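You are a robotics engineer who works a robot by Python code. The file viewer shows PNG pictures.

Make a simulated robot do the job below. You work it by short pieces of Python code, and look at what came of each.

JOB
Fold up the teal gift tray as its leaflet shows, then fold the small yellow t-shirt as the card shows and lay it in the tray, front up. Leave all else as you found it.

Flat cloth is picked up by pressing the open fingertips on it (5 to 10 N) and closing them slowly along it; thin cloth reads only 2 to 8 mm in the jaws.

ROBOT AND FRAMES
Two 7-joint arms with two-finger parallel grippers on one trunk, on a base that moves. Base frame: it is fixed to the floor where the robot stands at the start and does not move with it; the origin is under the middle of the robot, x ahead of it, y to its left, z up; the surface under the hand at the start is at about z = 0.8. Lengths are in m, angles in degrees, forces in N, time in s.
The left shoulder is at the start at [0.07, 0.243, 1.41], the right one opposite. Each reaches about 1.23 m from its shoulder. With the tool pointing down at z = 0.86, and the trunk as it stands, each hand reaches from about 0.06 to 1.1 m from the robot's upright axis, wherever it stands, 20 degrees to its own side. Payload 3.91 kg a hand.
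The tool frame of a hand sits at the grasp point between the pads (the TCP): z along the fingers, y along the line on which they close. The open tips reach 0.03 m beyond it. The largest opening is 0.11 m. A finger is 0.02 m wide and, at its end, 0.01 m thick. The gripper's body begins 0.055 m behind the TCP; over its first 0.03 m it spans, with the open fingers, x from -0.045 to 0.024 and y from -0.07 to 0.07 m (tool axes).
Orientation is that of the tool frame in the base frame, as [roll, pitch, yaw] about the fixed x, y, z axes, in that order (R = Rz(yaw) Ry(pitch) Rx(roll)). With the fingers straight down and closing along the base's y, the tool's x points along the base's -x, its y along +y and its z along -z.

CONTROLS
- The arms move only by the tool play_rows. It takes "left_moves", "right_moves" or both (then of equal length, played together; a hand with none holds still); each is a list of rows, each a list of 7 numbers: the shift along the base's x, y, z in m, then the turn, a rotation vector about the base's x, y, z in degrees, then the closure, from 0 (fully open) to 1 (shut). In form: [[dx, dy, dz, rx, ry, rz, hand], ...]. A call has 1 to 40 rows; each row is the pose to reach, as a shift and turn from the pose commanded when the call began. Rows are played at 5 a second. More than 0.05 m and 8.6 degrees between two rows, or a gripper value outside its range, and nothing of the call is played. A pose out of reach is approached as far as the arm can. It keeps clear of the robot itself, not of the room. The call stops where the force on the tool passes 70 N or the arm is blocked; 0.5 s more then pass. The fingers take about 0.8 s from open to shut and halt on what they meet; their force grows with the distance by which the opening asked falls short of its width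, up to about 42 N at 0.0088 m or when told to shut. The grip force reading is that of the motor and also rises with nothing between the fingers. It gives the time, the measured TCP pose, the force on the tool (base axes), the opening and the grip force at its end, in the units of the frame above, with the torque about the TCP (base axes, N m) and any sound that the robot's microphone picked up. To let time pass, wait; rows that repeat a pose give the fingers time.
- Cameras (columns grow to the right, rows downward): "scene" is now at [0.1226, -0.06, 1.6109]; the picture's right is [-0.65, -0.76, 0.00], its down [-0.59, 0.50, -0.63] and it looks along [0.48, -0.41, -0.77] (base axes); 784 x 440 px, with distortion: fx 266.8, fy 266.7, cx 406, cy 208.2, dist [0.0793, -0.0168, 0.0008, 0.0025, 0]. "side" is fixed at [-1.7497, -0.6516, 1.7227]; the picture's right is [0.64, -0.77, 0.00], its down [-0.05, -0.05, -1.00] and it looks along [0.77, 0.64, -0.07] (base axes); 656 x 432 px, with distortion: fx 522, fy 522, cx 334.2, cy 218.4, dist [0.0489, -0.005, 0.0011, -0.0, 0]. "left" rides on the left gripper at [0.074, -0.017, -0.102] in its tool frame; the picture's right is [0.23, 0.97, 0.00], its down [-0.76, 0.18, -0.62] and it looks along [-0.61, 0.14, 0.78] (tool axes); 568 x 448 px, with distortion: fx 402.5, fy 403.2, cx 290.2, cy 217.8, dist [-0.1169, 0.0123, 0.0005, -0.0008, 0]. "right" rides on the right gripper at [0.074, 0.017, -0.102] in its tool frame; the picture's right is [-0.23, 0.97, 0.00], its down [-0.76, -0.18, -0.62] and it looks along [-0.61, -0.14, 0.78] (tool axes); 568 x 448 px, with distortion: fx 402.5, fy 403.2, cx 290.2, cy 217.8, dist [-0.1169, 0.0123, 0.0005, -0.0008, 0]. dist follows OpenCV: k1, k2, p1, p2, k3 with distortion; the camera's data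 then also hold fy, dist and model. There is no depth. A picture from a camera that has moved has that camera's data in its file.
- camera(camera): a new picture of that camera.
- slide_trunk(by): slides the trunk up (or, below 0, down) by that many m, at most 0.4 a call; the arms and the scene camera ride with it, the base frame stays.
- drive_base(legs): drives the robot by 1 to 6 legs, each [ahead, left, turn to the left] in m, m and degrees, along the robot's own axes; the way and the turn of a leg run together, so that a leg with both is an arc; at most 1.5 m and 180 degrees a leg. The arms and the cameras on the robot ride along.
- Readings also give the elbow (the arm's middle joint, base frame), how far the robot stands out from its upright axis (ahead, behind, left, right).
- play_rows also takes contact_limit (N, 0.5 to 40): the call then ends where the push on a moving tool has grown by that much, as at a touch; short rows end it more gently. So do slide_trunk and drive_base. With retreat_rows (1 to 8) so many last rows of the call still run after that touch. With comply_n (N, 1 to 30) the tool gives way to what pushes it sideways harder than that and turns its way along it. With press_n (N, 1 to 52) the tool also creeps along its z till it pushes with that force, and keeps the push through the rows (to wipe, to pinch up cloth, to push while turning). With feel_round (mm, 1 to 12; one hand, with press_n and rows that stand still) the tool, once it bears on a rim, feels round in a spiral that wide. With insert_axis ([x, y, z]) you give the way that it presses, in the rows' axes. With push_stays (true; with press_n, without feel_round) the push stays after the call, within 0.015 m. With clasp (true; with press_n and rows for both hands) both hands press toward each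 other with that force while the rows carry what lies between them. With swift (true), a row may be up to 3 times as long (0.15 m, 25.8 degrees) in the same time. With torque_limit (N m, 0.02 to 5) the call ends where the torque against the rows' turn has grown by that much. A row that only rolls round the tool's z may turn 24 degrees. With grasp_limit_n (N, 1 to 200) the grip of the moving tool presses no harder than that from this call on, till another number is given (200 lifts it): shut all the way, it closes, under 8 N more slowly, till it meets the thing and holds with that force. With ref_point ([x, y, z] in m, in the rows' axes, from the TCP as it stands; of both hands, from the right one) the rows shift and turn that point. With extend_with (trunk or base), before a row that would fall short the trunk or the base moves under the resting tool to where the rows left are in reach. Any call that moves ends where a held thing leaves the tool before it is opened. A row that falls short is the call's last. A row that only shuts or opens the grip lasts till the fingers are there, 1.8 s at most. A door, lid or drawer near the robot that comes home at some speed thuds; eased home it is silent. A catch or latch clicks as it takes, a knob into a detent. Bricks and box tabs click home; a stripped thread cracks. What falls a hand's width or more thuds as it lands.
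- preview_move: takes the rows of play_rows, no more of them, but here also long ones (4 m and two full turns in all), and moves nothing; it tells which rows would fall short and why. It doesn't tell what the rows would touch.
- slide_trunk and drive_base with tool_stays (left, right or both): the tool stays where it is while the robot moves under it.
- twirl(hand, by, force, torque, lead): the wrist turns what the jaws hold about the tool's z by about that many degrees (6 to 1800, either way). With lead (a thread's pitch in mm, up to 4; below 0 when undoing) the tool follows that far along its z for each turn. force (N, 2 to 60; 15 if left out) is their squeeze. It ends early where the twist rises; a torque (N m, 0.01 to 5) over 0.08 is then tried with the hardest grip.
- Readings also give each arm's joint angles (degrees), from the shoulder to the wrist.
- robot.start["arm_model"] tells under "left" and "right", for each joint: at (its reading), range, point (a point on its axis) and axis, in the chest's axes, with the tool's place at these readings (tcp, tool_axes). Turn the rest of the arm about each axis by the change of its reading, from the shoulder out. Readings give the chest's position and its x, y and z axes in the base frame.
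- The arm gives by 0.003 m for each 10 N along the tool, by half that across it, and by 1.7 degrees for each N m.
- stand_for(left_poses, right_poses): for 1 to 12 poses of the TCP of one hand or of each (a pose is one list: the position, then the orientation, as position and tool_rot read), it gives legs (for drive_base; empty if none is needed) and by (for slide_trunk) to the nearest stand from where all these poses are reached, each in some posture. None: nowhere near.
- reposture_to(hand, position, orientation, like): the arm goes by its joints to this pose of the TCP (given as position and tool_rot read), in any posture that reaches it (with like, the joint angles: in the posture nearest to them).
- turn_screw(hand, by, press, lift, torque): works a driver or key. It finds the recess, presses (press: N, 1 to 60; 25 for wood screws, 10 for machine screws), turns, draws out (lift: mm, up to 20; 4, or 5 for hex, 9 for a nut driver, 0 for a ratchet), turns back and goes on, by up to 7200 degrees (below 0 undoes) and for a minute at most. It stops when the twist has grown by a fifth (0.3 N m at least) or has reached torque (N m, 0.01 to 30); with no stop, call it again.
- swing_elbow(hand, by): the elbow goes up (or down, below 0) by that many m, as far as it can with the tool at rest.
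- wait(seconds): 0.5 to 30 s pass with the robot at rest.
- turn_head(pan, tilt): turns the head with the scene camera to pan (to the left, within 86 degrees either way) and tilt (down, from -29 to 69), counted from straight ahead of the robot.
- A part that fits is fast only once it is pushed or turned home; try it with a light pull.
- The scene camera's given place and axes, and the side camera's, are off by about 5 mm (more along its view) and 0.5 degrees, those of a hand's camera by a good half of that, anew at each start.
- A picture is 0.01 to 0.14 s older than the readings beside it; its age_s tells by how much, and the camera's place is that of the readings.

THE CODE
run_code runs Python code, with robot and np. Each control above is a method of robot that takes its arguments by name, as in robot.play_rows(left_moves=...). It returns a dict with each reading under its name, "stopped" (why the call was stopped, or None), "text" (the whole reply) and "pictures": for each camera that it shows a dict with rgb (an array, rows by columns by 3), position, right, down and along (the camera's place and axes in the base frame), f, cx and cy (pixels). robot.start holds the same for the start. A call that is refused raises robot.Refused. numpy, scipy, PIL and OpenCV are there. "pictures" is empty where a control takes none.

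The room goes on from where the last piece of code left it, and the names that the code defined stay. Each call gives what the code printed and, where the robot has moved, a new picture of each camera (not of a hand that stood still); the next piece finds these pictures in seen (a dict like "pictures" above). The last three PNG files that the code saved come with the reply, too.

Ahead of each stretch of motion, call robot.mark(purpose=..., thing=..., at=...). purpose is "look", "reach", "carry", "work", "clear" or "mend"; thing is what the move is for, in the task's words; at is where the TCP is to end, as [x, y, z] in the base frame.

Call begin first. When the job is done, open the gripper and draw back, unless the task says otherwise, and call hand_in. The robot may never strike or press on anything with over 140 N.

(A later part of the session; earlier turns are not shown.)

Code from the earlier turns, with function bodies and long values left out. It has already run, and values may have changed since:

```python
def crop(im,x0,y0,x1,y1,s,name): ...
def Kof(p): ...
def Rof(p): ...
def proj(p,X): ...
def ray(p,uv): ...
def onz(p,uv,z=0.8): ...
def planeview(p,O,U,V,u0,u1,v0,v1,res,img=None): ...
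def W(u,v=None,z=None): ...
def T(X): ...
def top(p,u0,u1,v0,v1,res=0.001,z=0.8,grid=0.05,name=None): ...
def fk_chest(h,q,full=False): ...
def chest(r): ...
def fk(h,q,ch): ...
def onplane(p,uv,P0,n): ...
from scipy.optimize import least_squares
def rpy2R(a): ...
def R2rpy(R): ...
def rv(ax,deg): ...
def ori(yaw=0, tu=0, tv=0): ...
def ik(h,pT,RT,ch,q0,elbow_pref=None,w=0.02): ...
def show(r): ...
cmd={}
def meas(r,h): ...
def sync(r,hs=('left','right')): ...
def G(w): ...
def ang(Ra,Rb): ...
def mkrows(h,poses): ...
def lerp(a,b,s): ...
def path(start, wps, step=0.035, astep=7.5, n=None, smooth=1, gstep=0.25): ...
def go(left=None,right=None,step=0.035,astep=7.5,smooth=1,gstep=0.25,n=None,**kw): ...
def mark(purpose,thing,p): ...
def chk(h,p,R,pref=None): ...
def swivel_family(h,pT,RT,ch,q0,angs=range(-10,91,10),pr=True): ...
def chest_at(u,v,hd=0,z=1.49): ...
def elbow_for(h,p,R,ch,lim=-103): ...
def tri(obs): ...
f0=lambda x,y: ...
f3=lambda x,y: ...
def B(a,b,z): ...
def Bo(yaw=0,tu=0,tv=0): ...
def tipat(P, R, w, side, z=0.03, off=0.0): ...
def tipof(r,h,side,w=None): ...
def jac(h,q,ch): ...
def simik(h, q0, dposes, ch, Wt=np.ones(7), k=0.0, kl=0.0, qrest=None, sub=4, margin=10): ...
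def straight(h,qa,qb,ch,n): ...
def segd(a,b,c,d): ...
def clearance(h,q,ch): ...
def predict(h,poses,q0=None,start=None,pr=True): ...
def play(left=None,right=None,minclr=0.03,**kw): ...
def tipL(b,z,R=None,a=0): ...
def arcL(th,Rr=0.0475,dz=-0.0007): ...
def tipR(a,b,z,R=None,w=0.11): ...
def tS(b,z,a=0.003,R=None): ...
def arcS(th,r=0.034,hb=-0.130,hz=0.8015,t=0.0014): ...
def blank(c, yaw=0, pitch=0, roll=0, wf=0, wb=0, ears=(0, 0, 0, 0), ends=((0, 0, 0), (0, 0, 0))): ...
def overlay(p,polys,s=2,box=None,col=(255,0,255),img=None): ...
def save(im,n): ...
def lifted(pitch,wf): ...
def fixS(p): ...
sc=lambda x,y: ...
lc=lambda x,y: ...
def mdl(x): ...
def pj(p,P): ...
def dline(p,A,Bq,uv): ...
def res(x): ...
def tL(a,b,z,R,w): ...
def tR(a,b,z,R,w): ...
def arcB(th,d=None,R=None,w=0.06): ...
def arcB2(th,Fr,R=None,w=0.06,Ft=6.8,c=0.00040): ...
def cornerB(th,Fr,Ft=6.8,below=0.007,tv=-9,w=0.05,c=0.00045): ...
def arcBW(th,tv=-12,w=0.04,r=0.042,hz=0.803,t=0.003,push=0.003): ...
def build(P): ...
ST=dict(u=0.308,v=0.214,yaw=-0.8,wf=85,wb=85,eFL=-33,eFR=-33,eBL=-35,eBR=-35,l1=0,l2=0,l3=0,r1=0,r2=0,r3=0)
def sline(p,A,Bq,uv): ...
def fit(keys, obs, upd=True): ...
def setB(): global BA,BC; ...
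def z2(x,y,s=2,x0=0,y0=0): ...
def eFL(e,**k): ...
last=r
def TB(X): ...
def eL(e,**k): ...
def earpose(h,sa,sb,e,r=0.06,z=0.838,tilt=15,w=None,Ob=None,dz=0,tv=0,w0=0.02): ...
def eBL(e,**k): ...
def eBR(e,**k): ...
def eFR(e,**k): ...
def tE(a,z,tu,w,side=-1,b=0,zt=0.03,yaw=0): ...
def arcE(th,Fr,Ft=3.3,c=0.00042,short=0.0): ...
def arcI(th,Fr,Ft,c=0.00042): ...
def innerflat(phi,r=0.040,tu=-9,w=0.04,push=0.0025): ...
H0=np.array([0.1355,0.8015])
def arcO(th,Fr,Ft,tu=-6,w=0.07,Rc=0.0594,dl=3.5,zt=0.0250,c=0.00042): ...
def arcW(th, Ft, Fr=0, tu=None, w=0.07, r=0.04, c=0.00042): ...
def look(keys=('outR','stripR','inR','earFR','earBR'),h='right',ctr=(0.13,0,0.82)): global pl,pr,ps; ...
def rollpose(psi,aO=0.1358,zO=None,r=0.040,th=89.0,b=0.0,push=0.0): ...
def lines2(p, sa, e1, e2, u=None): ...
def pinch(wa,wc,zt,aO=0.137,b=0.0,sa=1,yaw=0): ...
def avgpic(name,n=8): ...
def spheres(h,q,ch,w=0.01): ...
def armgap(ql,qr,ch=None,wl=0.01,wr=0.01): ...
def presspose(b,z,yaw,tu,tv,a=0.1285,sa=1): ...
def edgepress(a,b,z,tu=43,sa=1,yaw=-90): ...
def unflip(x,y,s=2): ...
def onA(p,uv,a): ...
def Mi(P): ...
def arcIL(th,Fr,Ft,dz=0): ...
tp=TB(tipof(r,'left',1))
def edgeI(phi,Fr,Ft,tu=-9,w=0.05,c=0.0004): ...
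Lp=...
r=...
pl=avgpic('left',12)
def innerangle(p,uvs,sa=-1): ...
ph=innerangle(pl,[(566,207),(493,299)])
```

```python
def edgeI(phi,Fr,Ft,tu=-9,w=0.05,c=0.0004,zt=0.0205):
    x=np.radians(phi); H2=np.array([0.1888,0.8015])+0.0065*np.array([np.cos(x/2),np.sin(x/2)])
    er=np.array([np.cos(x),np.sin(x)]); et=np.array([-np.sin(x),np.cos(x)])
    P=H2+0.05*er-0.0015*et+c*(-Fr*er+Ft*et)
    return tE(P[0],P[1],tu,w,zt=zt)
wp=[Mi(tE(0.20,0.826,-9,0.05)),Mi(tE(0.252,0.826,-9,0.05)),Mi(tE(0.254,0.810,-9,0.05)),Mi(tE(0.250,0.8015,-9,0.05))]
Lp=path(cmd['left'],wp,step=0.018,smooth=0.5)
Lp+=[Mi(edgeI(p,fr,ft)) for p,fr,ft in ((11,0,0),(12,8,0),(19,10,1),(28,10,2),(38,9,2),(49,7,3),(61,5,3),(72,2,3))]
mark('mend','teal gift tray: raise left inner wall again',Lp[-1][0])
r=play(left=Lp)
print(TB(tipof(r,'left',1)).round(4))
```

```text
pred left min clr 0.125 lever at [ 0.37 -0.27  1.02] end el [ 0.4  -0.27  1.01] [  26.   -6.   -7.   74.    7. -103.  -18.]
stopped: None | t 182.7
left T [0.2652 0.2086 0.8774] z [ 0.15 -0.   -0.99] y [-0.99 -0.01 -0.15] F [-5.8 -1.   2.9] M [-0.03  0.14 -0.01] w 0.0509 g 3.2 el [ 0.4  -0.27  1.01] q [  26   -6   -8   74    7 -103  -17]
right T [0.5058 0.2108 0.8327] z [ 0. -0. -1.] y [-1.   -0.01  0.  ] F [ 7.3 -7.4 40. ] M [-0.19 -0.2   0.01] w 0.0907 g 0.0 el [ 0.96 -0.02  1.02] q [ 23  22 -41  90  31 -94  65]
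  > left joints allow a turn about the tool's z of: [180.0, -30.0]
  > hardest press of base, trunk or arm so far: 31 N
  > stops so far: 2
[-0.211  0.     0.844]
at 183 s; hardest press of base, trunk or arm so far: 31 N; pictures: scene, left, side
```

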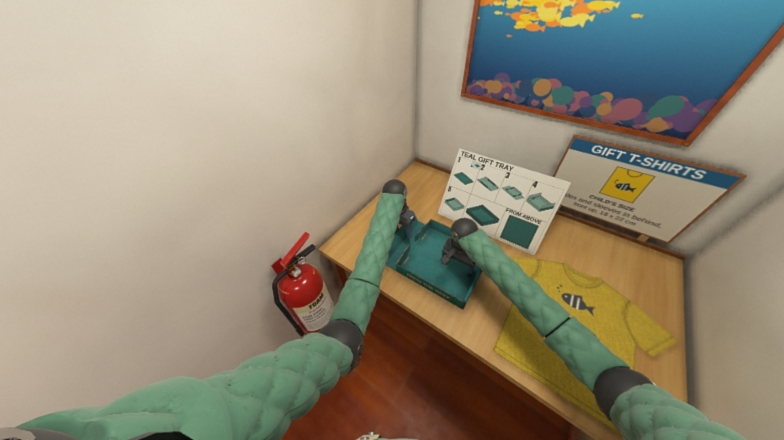

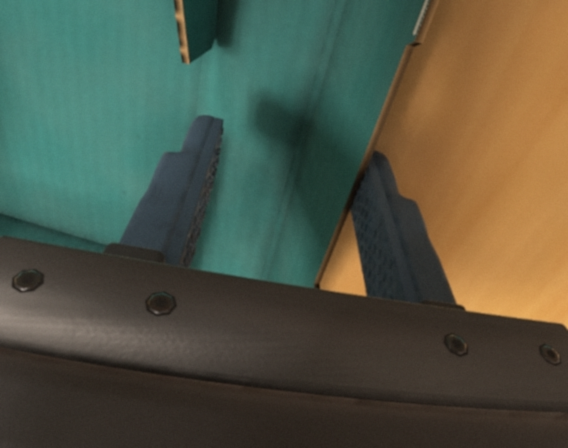

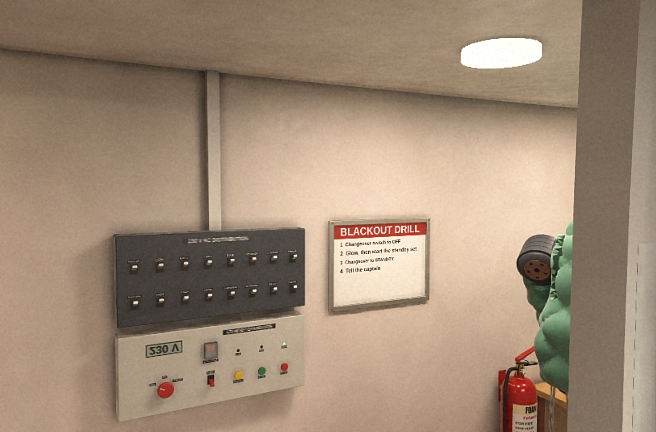

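```python
Lp=[Mi(innerflat(p,w=w)) for p,w in ((86,0.046),(100,0.04),(114,0.04),(128,0.04),(142,0.04),(154,0.04),(162,0.04),(165,0.04))]
mark('work','teal gift tray: crease left inner wall',Lp[-1][0])
r=play(left=Lp)
print(TB(tipof(r,'left',1)).round(4))
pl=avgpic('left',4); save(pl['rgb'],'l0.png')
if not r['stopped'] and 1.8<np.linalg.norm(r['left_wrist_force'])<12:
    wp=[innerflat(p,push=0.0,w=w,tu=t) for p,w,t in ((150,0.045,-9),(130,0.05,-9),(110,0.058,-9),(92,0.065,-8))]
    wp+=[tE(0.207,0.838,-7,0.07),tE(0.204,0.815,-7,0.07),tE(0.203,0.801,-7,0.07)]
    wp=[Mi(q) for q in wp]
    mark('work','teal gift tray: left end wall',wp[-1][0])
    r=go(left=wp,step=0.014)
    print(TB(tipof(r,'left',1)).round(4))
    ST.update(l2=42,l3=42); look(('outL','stripL','inL'),'left',(-0.15,0,0.82))
```

```text
pred left min clr 0.169 lever at [ 0.4  -0.27  1.01] end el [ 0.43 -0.28  1.01] [  23.   -8.  -10.   74.    5. -101.  -15.]
stopped: None | t 184.5
left T [0.3191 0.2092 0.852 ] z [ 0.15  0.   -0.99] y [-0.99 -0.   -0.15] F [-3.6 -0.   3.3] M [ 0.03  0.12 -0.01] w 0.0402 g 0.9 el [ 0.43 -0.27  1.  ] q [  23   -8  -10   74    5 -101  -15]
right T [0.5058 0.2108 0.8327] z [ 0. -0. -1.] y [-1.   -0.01  0.  ] F [ 5.8 -7.2 40.1] M [-0.21 -0.2   0.  ] w 0.0907 g 0.0 el [ 0.95 -0.02  1.02] q [ 23  22 -41  90  31 -94  65]
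  > left joints allow a turn about the tool's z of: [190.0, -10.0]
  > hardest press of base, trunk or arm so far: 31 N
  > stops so far: 2
[-0.1518  0.0002  0.8193]
  pred left min clr 0.173 lever at [ 0.41 -0.28  1.01] end el [ 0.41 -0.28  1.01] [ 25.  -6.  -9.  71.   5. -98. -16.]
stopped: None | t 186.6
left T [0.2834 0.2085 0.8355] z [ 0.12 -0.   -0.99] y [-0.99 -0.01 -0.12] F [-0.3 -0.3  0.3] M [ 0.03 -0.04  0.  ] w 0.0698 g 0.0 el [ 0.41 -0.27  1.01] q [ 25  -6  -9  71   5 -98 -17]
right T [0.5058 0.2108 0.8327] z [ 0. -0. -1.] y [-1.   -0.01  0.  ] F [ 6.1 -7.5 40.2] M [-0.18 -0.19  0.01] w 0.0907 g 0.1 el [ 0.95 -0.02  1.02] q [ 23  22 -41  90  31 -94  65]
  > left joints allow a turn about the tool's z of: [180.0, -20.0]
  > hardest press of base, trunk or arm so far: 31 N
  > stops so far: 2
[-0.2032 -0.0003  0.8015]
at 187 s; hardest press of base, trunk or arm so far: 31 N; pictures: scene, left, side, l0.png, r.png, s.png
```

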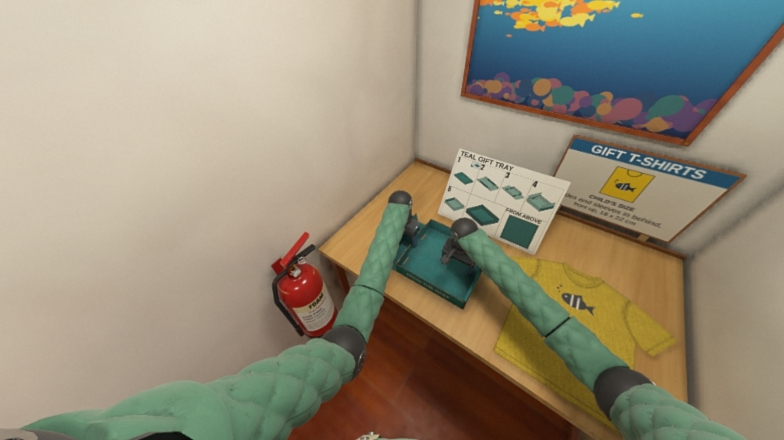

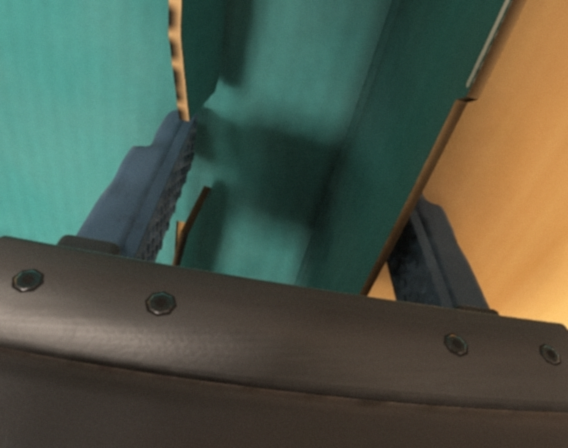

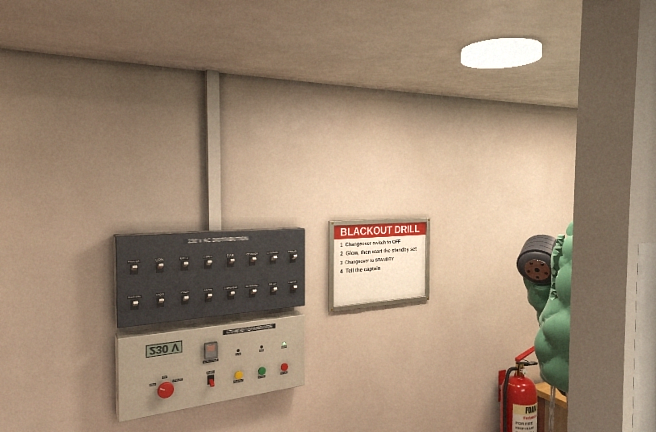

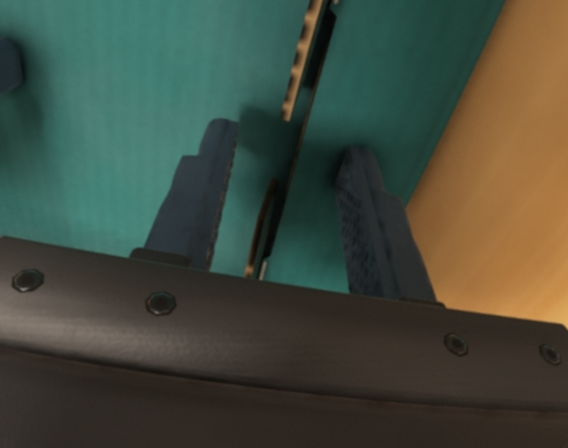

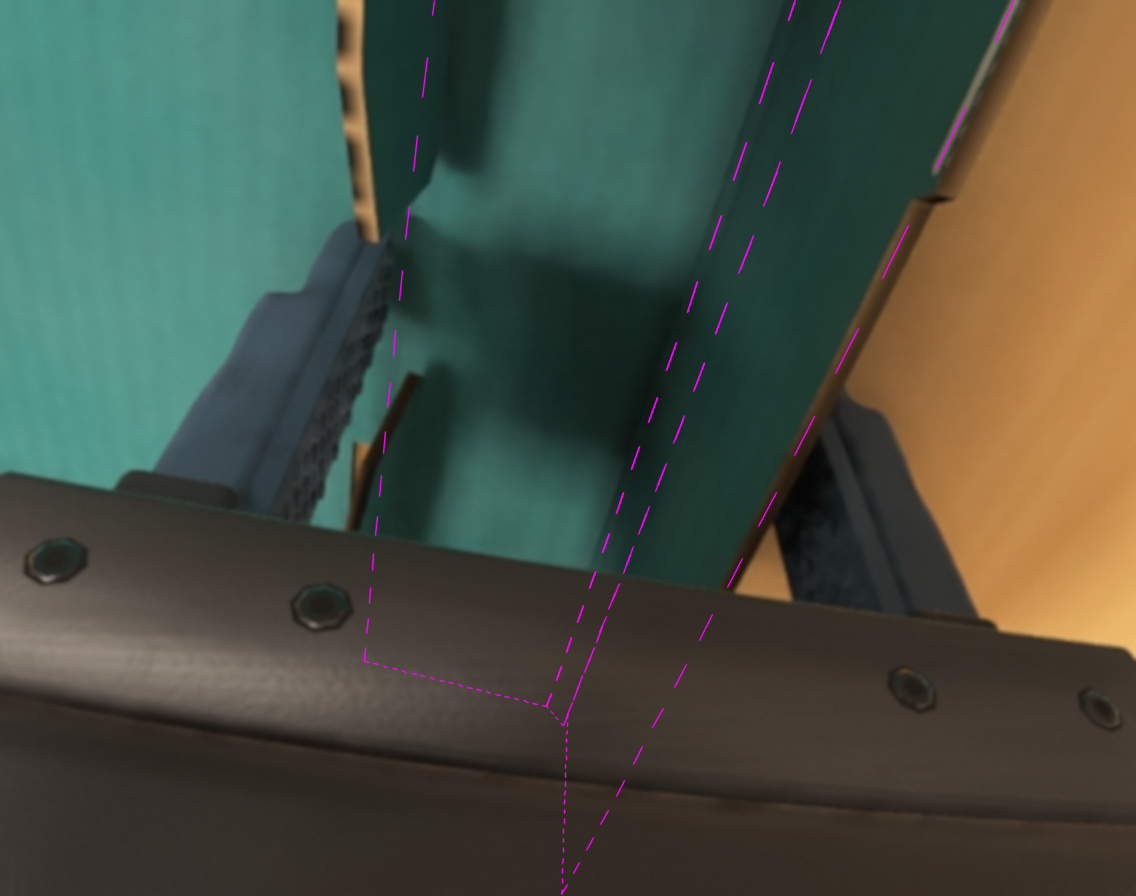

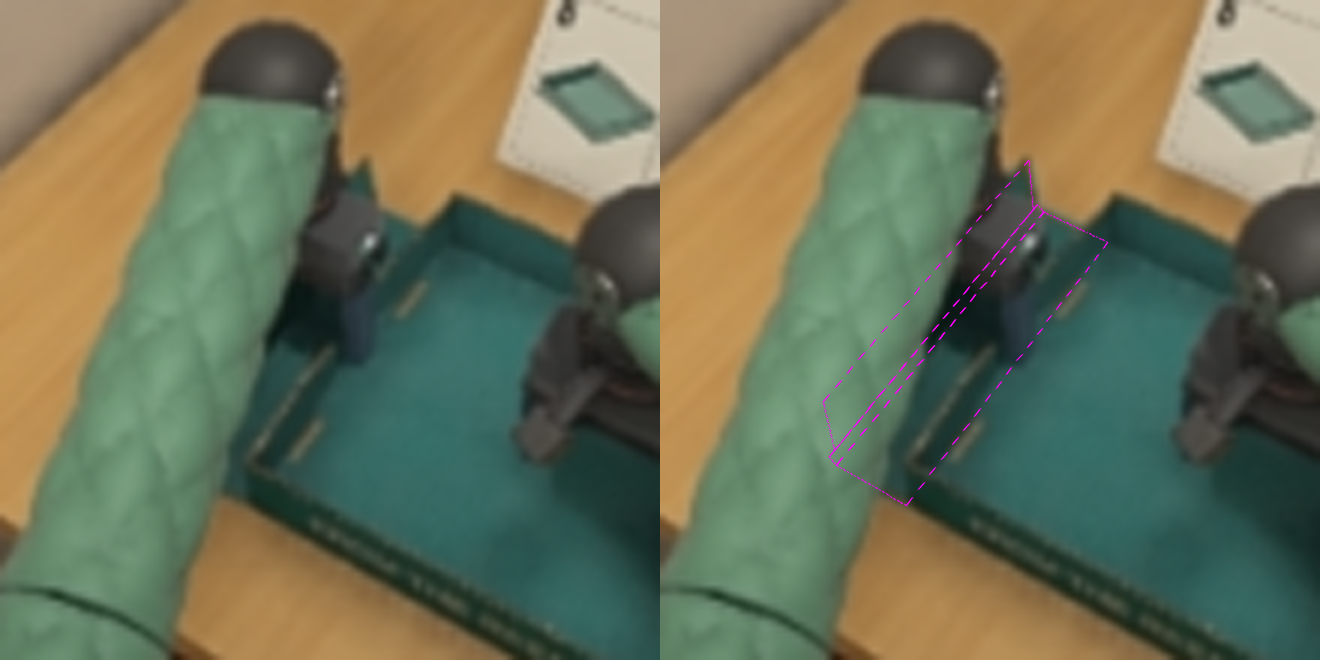

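```python
def dzp(P,dz): return (P[0]+[0,0,dz],P[1],P[2])
rows=[dzp(Mi(arcO(-0.5,f,0)),-0.0015) for f in (-8,2,11)]+[dzp(Mi(arcO(0,14,1)),-0.0015)]
rows+=[dzp(Mi(arcO(t,f,min(6,1+t/5))),-0.0015) for t,f in ((3,14.5),(7,14.5),(12,14.5),(18,14),(24,14),(30,13),(36,12),(41,11.5),(44,11.5))]
mark('work','teal gift tray: raise left end wall',rows[-1][0])
r=play(left=rows)
print(TB(tipof(r,'left',1)).round(4))
ST.update(l1=43); look(('outL','stripL','inL'),'left',(-0.15,0,0.82))
```

```text
pred left min clr 0.180 lever at [ 0.41 -0.28  1.01] end el [ 0.43 -0.28  1.01] [  23.   -8.  -11.   77.    3. -102.  -14.]
stopped: None | t 189.4
left T [0.315  0.2089 0.8712] z [ 0.09  0.   -1.  ] y [-1.   -0.01 -0.09] F [-6.4  0.7  0.6] M [ 0.05  0.18 -0.02] w 0.0706 g 3.5 el [ 0.43 -0.28  1.  ] q [  23   -8  -11   77    2 -102  -14]
right T [0.5058 0.2109 0.8326] z [ 0. -0. -1.] y [-1.   -0.01  0.  ] F [ 6.4 -7.5 40.4] M [-0.19 -0.15  0.03] w 0.0907 g 0.1 el [ 0.96 -0.02  1.02] q [ 23  22 -41  90  31 -94  65]
  > left joints allow a turn about the tool's z of: [190.0, -10.0]
  > hardest press of base, trunk or arm so far: 31 N
  > stops so far: 2
[-0.1728 -0.      0.838 ]
at 189 s; hardest press of base, trunk or arm so far: 31 N; pictures: scene, left, side, r.png, s.png
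```

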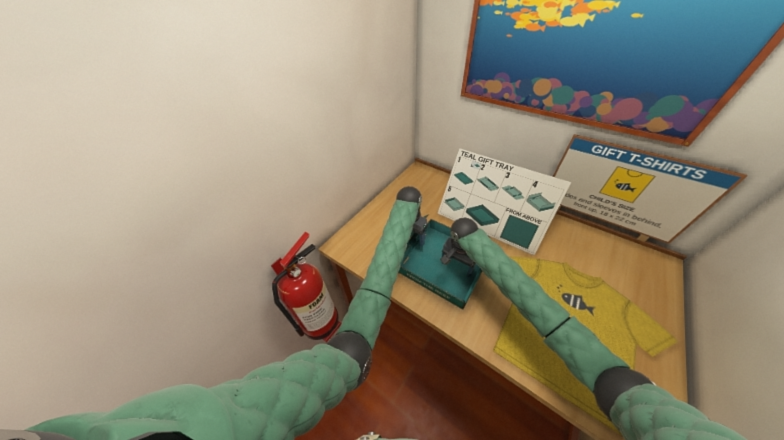

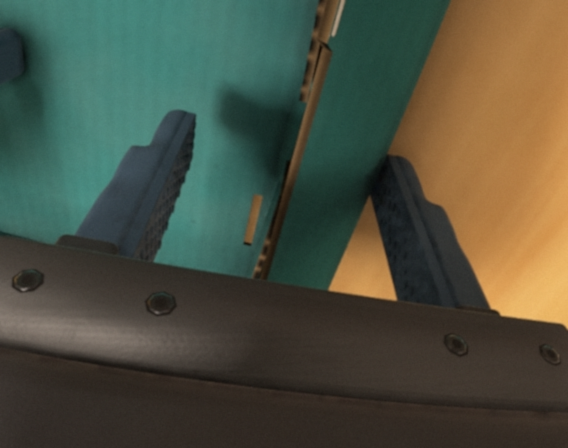

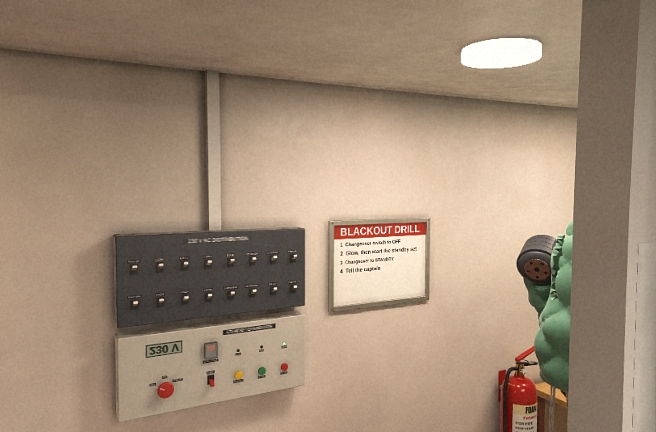

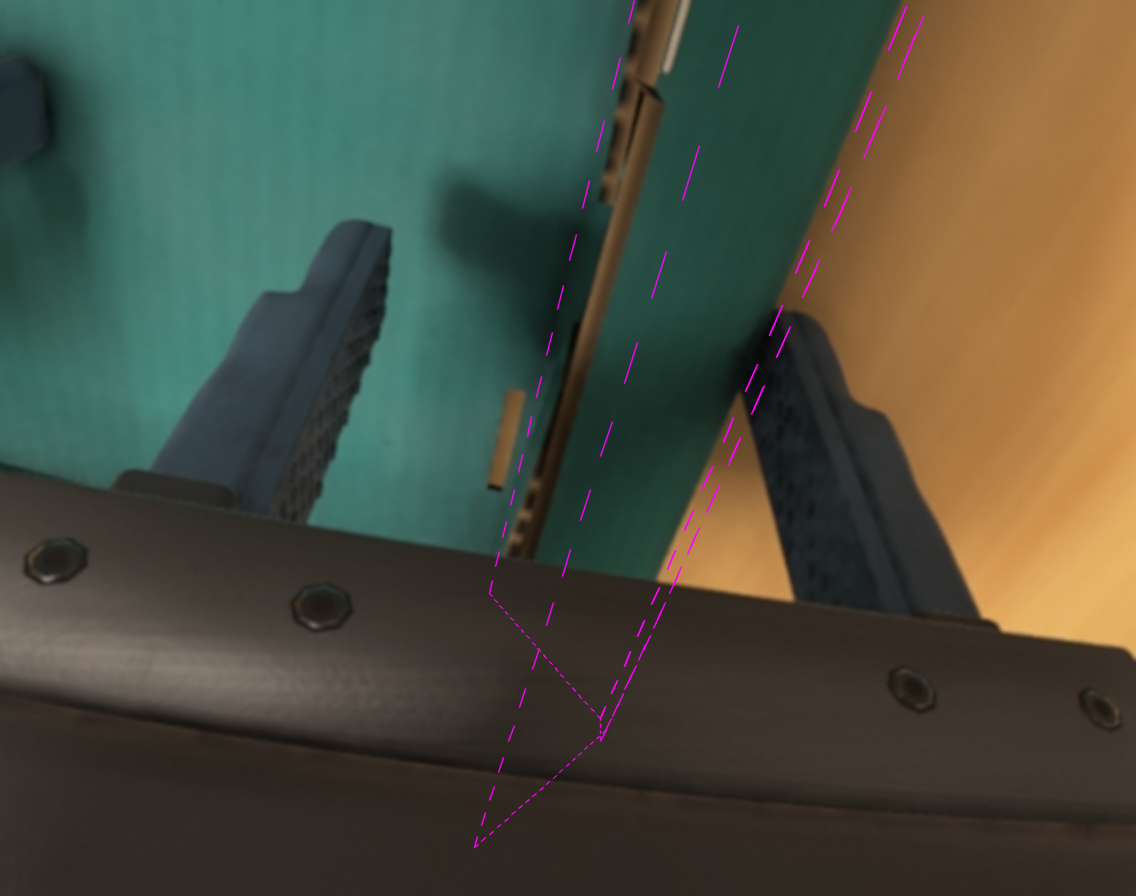

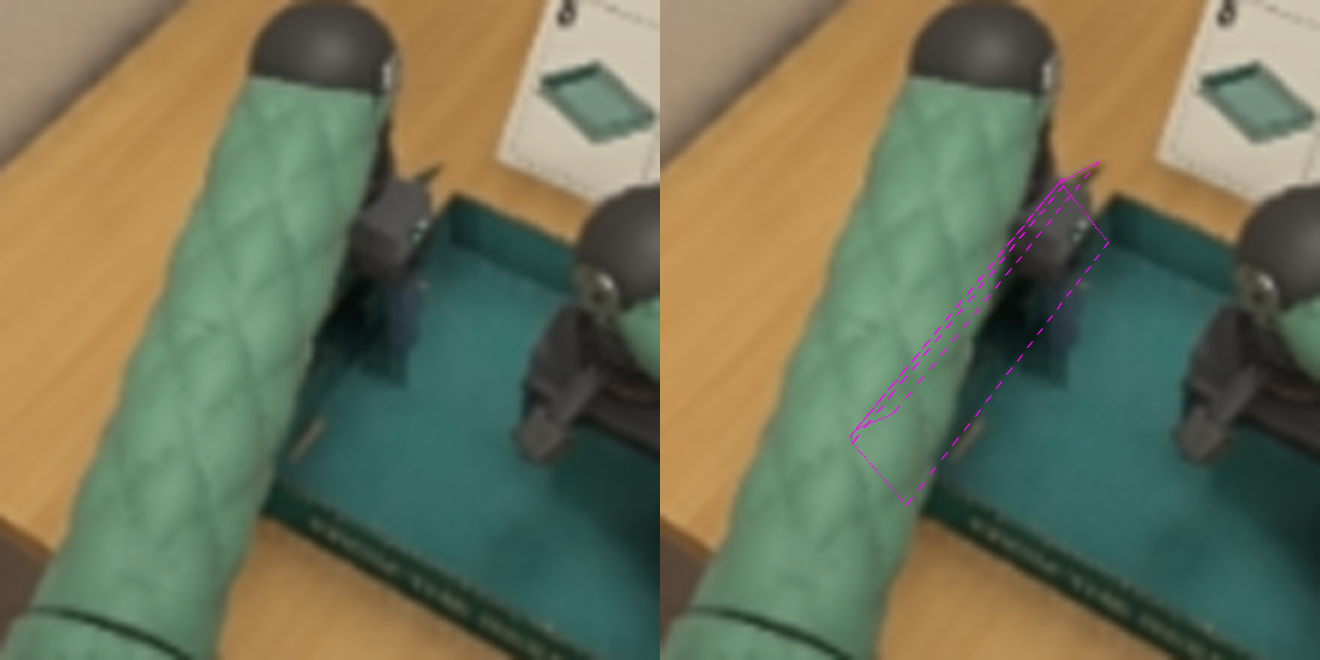

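```python
rows=[arcO(40,4,3),arcO(29,-3,0,tu=-9),arcO(18,-10,0,tu=-14),tE(0.192,0.808,-20,0.07),tE(0.184,0.8058,-25,0.07)]
rows+=[dzp(arcW(t,f,fr),-0.001) for t,f,fr in ((24,1,2),(32,3,4),(42,5,4),(52,6,3),(62,7,2),(72,7,1),(81,7,0),(87,7,0))]
rows=[Mi(q) for q in rows]
mark('work','teal gift tray: raise left end wall',rows[-1][0])
r=play(left=rows)
tp=TB(tipof(r,'left',1)); print(tp.round(4),np.degrees(np.arctan2(tp[2]-H0[1],-tp[0]-H0[0])))
ST.update(l1=87); look(('outL','stripL','inL'),'left',(-0.13,0,0.82))
ch=chest(last)
for bl_ in (0,-0.05):
  _,trl=predict('left',path(cmd['left'],[Mi(pinch(0.009,0,0.817,b=bl_))]),pr=False)
  for b_,yaw,tu,tv in [(0.10,0,-20,-10),(0.10,0,-35,-10),(0.09,-45,-25,-10),(0.09,-90,-25,-15),(0.09,45,-25,-10),(0.09,45,-35,-5),(0.09,70,-25,-10),(0.075,90,-40,0)]:
    P=presspose(b_,0.857,yaw,tu,tv,sa=-1)
    c,trr=predict('right',path(cmd['right'],[(cmd['right'][0]+[-0.02,0,0.07],cmd['right'][1],0.5),P]),pr=False)
    print(bl_,b_,yaw,tu,tv,'gap',armgap(trl[-1],trr[-1]),'clr',round(c,3),trr[-1].round())
```

```text
pred left min clr 0.147 lever at [ 0.42 -0.25  1.02] end el [ 0.4  -0.27  1.02] [  26.   -7.   -4.   71.   30. -108.  -13.]
stopped: None | t 192.4
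left T [0.3287 0.209  0.8858] z [ 0.57  0.   -0.82] y [-0.82 -0.01 -0.57] F [-4.4 -1.1  0.4] M [0.04 0.23 0.04] w 0.0702 g 1.7 el [ 0.41 -0.26  1.02] q [  26   -7   -3   71   28 -109  -14]
right T [0.5058 0.2109 0.8327] z [ 0. -0. -1.] y [-1.   -0.01  0.  ] F [ 6.1 -7.5 40.3] M [-0.19 -0.19  0.  ] w 0.0907 g 0.1 el [ 0.96 -0.02  1.02] q [ 23  22 -41  90  31 -94  65]
  > left joints allow a turn about the tool's z of: [170.0, -20.0]
  > hardest press of base, trunk or arm so far: 31 N
  > stops so far: 2
[-0.1386 -0.0002  0.8412] 85.51277503434484
0 0.1 0 -20 -10 gap (-0.011, 17, 32) clr 0.158 [ 36.   9. -32.  67.  44. -85.  55.]
0 0.1 0 -35 -10 gap (0.013, 16, 32) clr 0.158 [ 31.  10. -27.  71.  51. -75.  50.]
0 0.09 -45 -25 -10 gap (0.003, 17, 32) clr 0.158 [ 31.   3. -20.  70.  37. -87.  94.]
0 0.09 -90 -25 -15 gap (0.013, 15, 19) clr 0.154 [ 31.  -3.  -9.  67.  31. -93. 134.]
0 0.09 45 -25 -10 gap (0.006, 15, 31) clr 0.158 [ 37.  14. -40.  70.  54. -77.  14.]
0 0.09 45 -35 -5 gap (0.004, 15, 31) clr 0.158 [ 33.  17. -39.  75.  56. -66.  11.]
0 0.09 70 -25 -10 gap (0.005, 15, 31) clr 0.158 [ 39.  17. -45.  70.  58. -74.  -9.]
0 0.075 90 -40 0 gap (-0.009, 15, 30) clr 0.158 [ 37.  24. -54.  80.  61. -51. -29.]
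-0.05 0.1 0 -20 -10 gap (0.032, 17, 32) clr 0.158 [ 36.   9. -32.  67.  44. -85.  55.]
-0.05 0.1 0 -35 -10 gap (0.047, 16, 32) clr 0.158 [ 31.  10. -27.  71.  51. -75.  50.]
-0.05 0.09 -45 -25 -10 gap (0.053, 17, 32) clr 0.158 [ 31.   3. -20.  70.  37. -87.  94.]
-0.05 0.09 -90 -25 -15 gap (0.058, 15, 19) clr 0.154 [ 31.  -3.  -9.  67.  31. -93. 134.]
-0.05 0.09 45 -25 -10 gap (0.055, 15, 31) clr 0.158 [ 37.  14. -40.  70.  54. -77.  14.]
-0.05 0.09 45 -35 -5 gap (0.049, 15, 31) clr 0.158 [ 33.  17. -39.  75.  56. -66.  11.]
-0.05 0.09 70 -25 -10 gap (0.049, 15, 31) clr 0.158 [ 39.  17. -45.  70.  58. -74.  -9.]
-0.05 0.075 90 -40 0 gap (0.019, 18, 31) clr 0.158 [ 37.  24. -54.  80.  61. -51. -29.]
at 192 s; hardest press of base, trunk or arm so far: 31 N; pictures: scene, left, side, r.png, s.png
```

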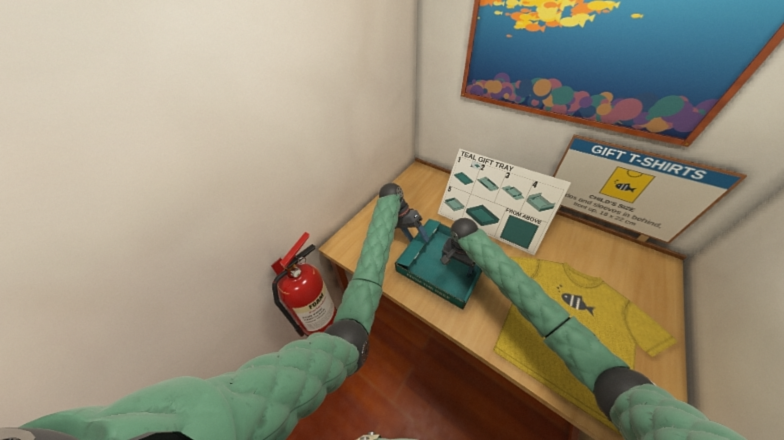

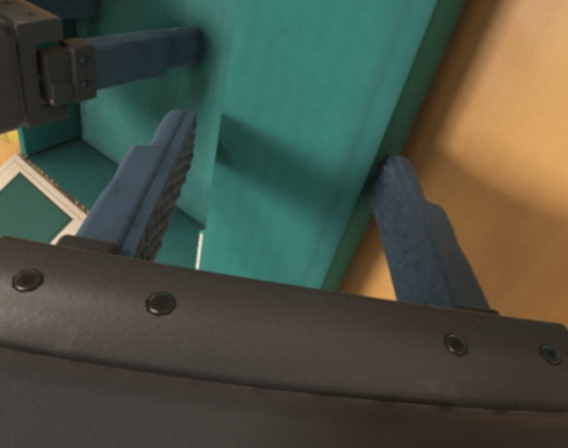

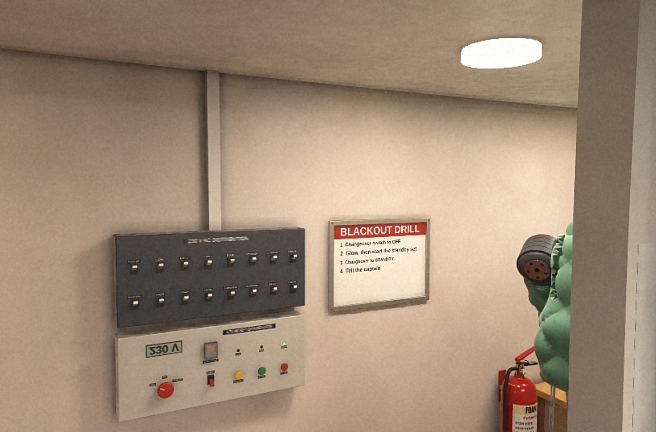

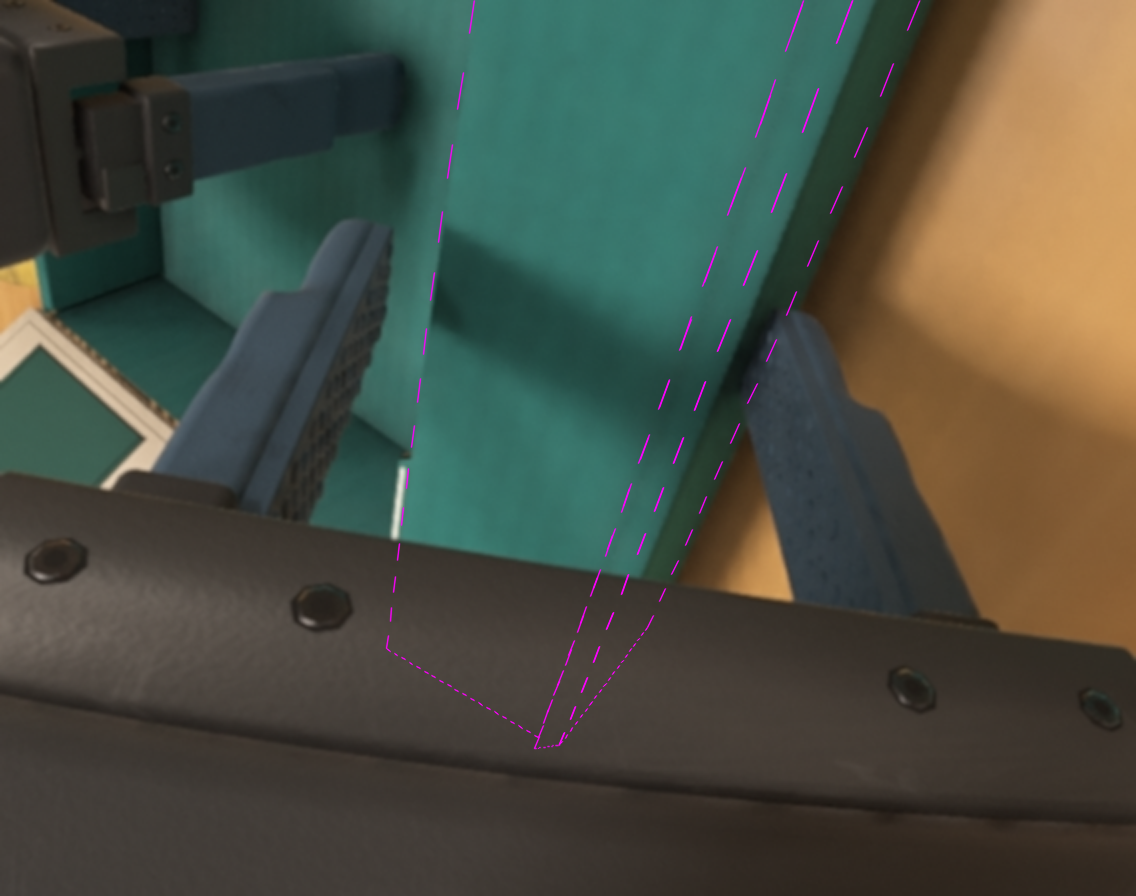

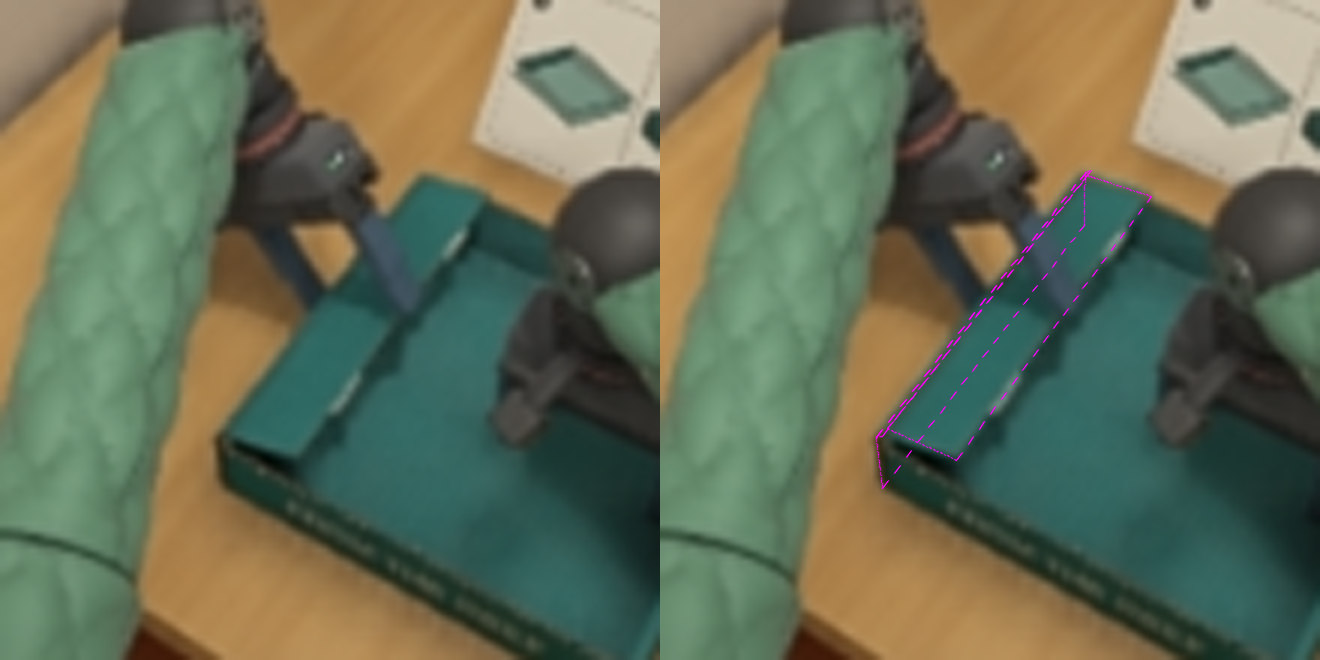

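```python
spec=[(-32,0.063,0.8410,-0.004),(-28,0.055,0.8410,-0.014),(-25.5,0.047,0.8410,-0.026),(-18,0.0435,0.8410,-0.038),(-10,0.040,0.8410,-0.047),(-3,0.040,0.8405,-0.05),
      (0,0.0365,0.837,-0.05),(0,0.033,0.8315,-0.05),(0,0.029,0.8265,-0.05),(0,0.025,0.823,-0.05),(0,0.021,0.820,-0.05),(0,0.017,0.818,-0.05),(0,0.013,0.8165,-0.05),(0,0.0080,0.816,-0.05)]
rows=[Mi(tE(0.1350 if w>0.02 else 0.1358,z,tu,w,b=b)) for tu,w,z,b in spec]
mark('work','teal gift tray: roll left inner wall over',rows[-1][0])
r=play(left=rows+[rows[-1]]*2)
print(TB(tipof(r,'left',1)).round(4),TB(tipof(r,'left',-1)).round(4))
ST.update(l1=90,l2=90,l3=90); look(('stripL','inL','slot-1-1','slot-11'),'left',(-0.13,0,0.82))
```

```text
pred left min clr 0.152 lever at [ 0.39 -0.3   1.  ] end el [ 0.37 -0.34  0.98] [  20.    2.  -24.   83.    9. -101.   -5.]
stopped: None | t 195.7
left T [0.3289 0.1603 0.8585] z [ 0.02  0.   -1.  ] y [-1.   -0.01 -0.02] F [11.6 -5.9 29.2] M [-0.02 -0.64  0.12] w 0.0179 g 33.9 el [ 0.4  -0.33  0.98] q [  19   -1  -20   83    6 -102   -8]
right T [0.5061 0.2106 0.8327] z [ 0. -0. -1.] y [-1.   -0.01  0.  ] F [ 4.9 -6.8 38.5] M [-0.19 -0.25  0.14] w 0.0906 g 0.1 el [ 0.95 -0.02  1.02] q [ 23  22 -41  89  31 -94  65]
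  > left joints allow a turn about the tool's z of: [200.0, -30.0]
  > hardest press of base, trunk or arm so far: 31 N
  > stops so far: 2
[-0.1355 -0.0488  0.8284] [-0.1176 -0.0488  0.8286]
at 196 s; hardest press of base, trunk or arm so far: 31 N; pictures: scene, left, side, r.png, s.png
```

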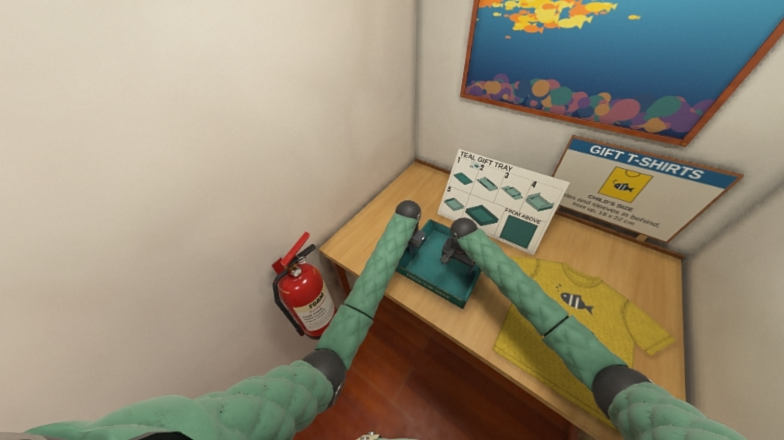

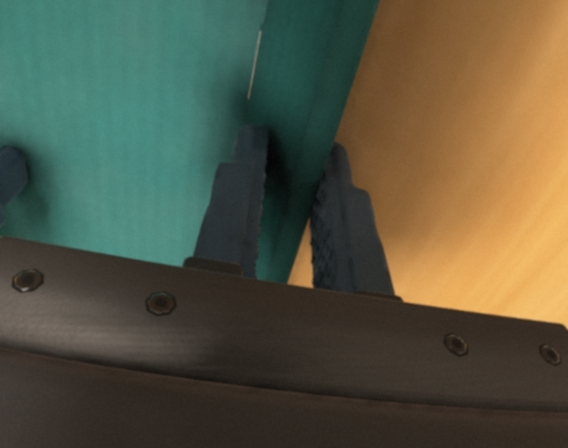

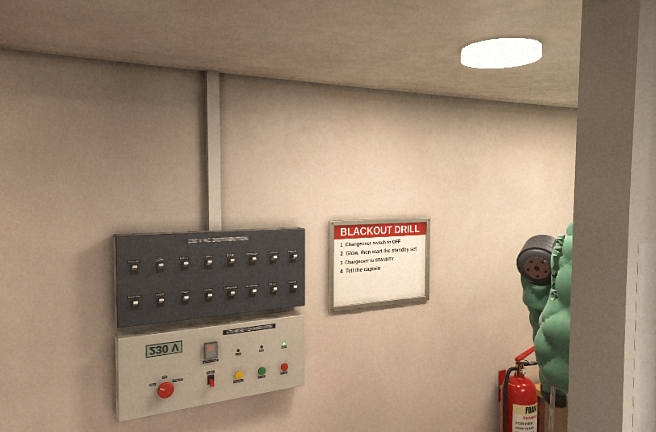

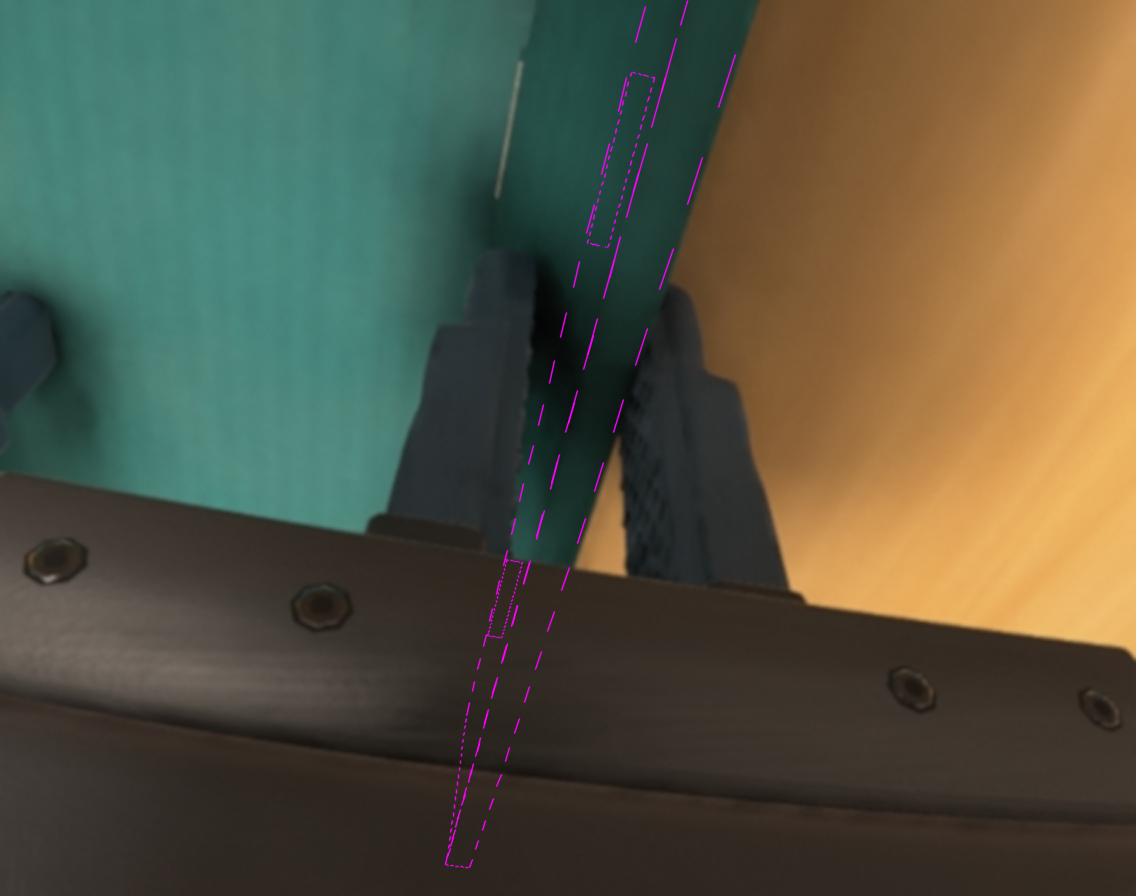

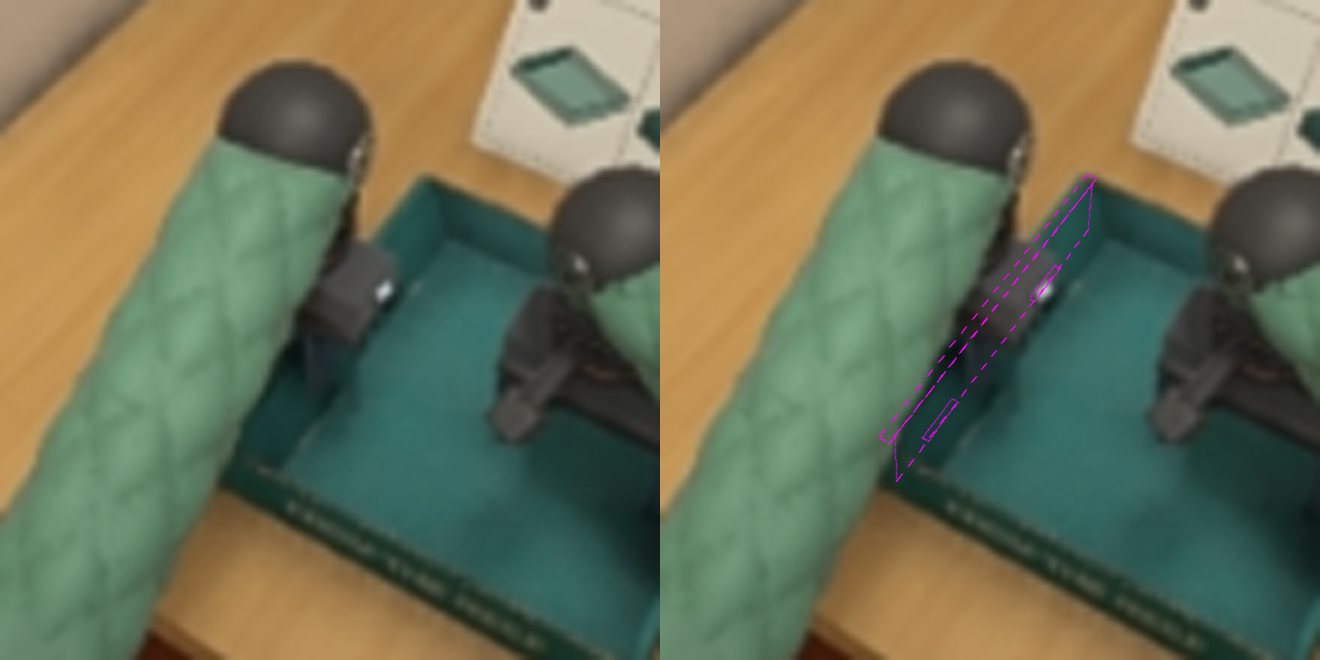

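```python
rows=[Mi(tE(0.1355,z,0,0.008,b=-0.049)) for z in (0.820,0.825,0.829,0.8315,0.832,0.832,0.831)]
mark('work','teal gift tray: press left inner wall out',rows[-1][0])
r=play(left=rows+[rows[-1]])
print(TB(tipof(r,'left',1)).round(4),TB(tipof(r,'left',-1)).round(4))
pl=avgpic('left',16); g=np.clip((pl['rgb']/255.)**0.55*330,0,255).astype(np.uint8)
crop(g,200,0,400,280,4,'l.png')
```

```text
pred left min clr 0.200 lever at [ 0.4  -0.34  0.99] end el [ 0.4  -0.34  0.99] [  20.   -1.  -20.   85.    6. -103.   -7.]
stopped: None | t 197.4
left T [0.3266 0.1612 0.8586] z [ 0.02 -0.   -1.  ] y [-1.   -0.01 -0.02] F [ 4.   6.7 -8.7] M [ 0.13 -0.69  0.13] w 0.0178 g 33.4 el [ 0.4  -0.33  0.98] q [  19   -1  -20   84    6 -102   -8]
right T [0.5045 0.2114 0.8327] z [ 0. -0. -1.] y [-1.   -0.01  0.  ] F [ 2.3 -6.1 38.5] M [-0.11 -0.15  0.09] w 0.0909 g 0.1 el [ 0.95 -0.02  1.02] q [ 23  22 -41  90  31 -94  65]
  > left joints allow a turn about the tool's z of: [200.0, -30.0]
  > hardest press of base, trunk or arm so far: 31 N
  > stops so far: 2
[-0.1376 -0.048   0.8284] [-0.1198 -0.048   0.8288]
at 197 s; hardest press of base, trunk or arm so far: 31 N; pictures: scene, side, l.png
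```

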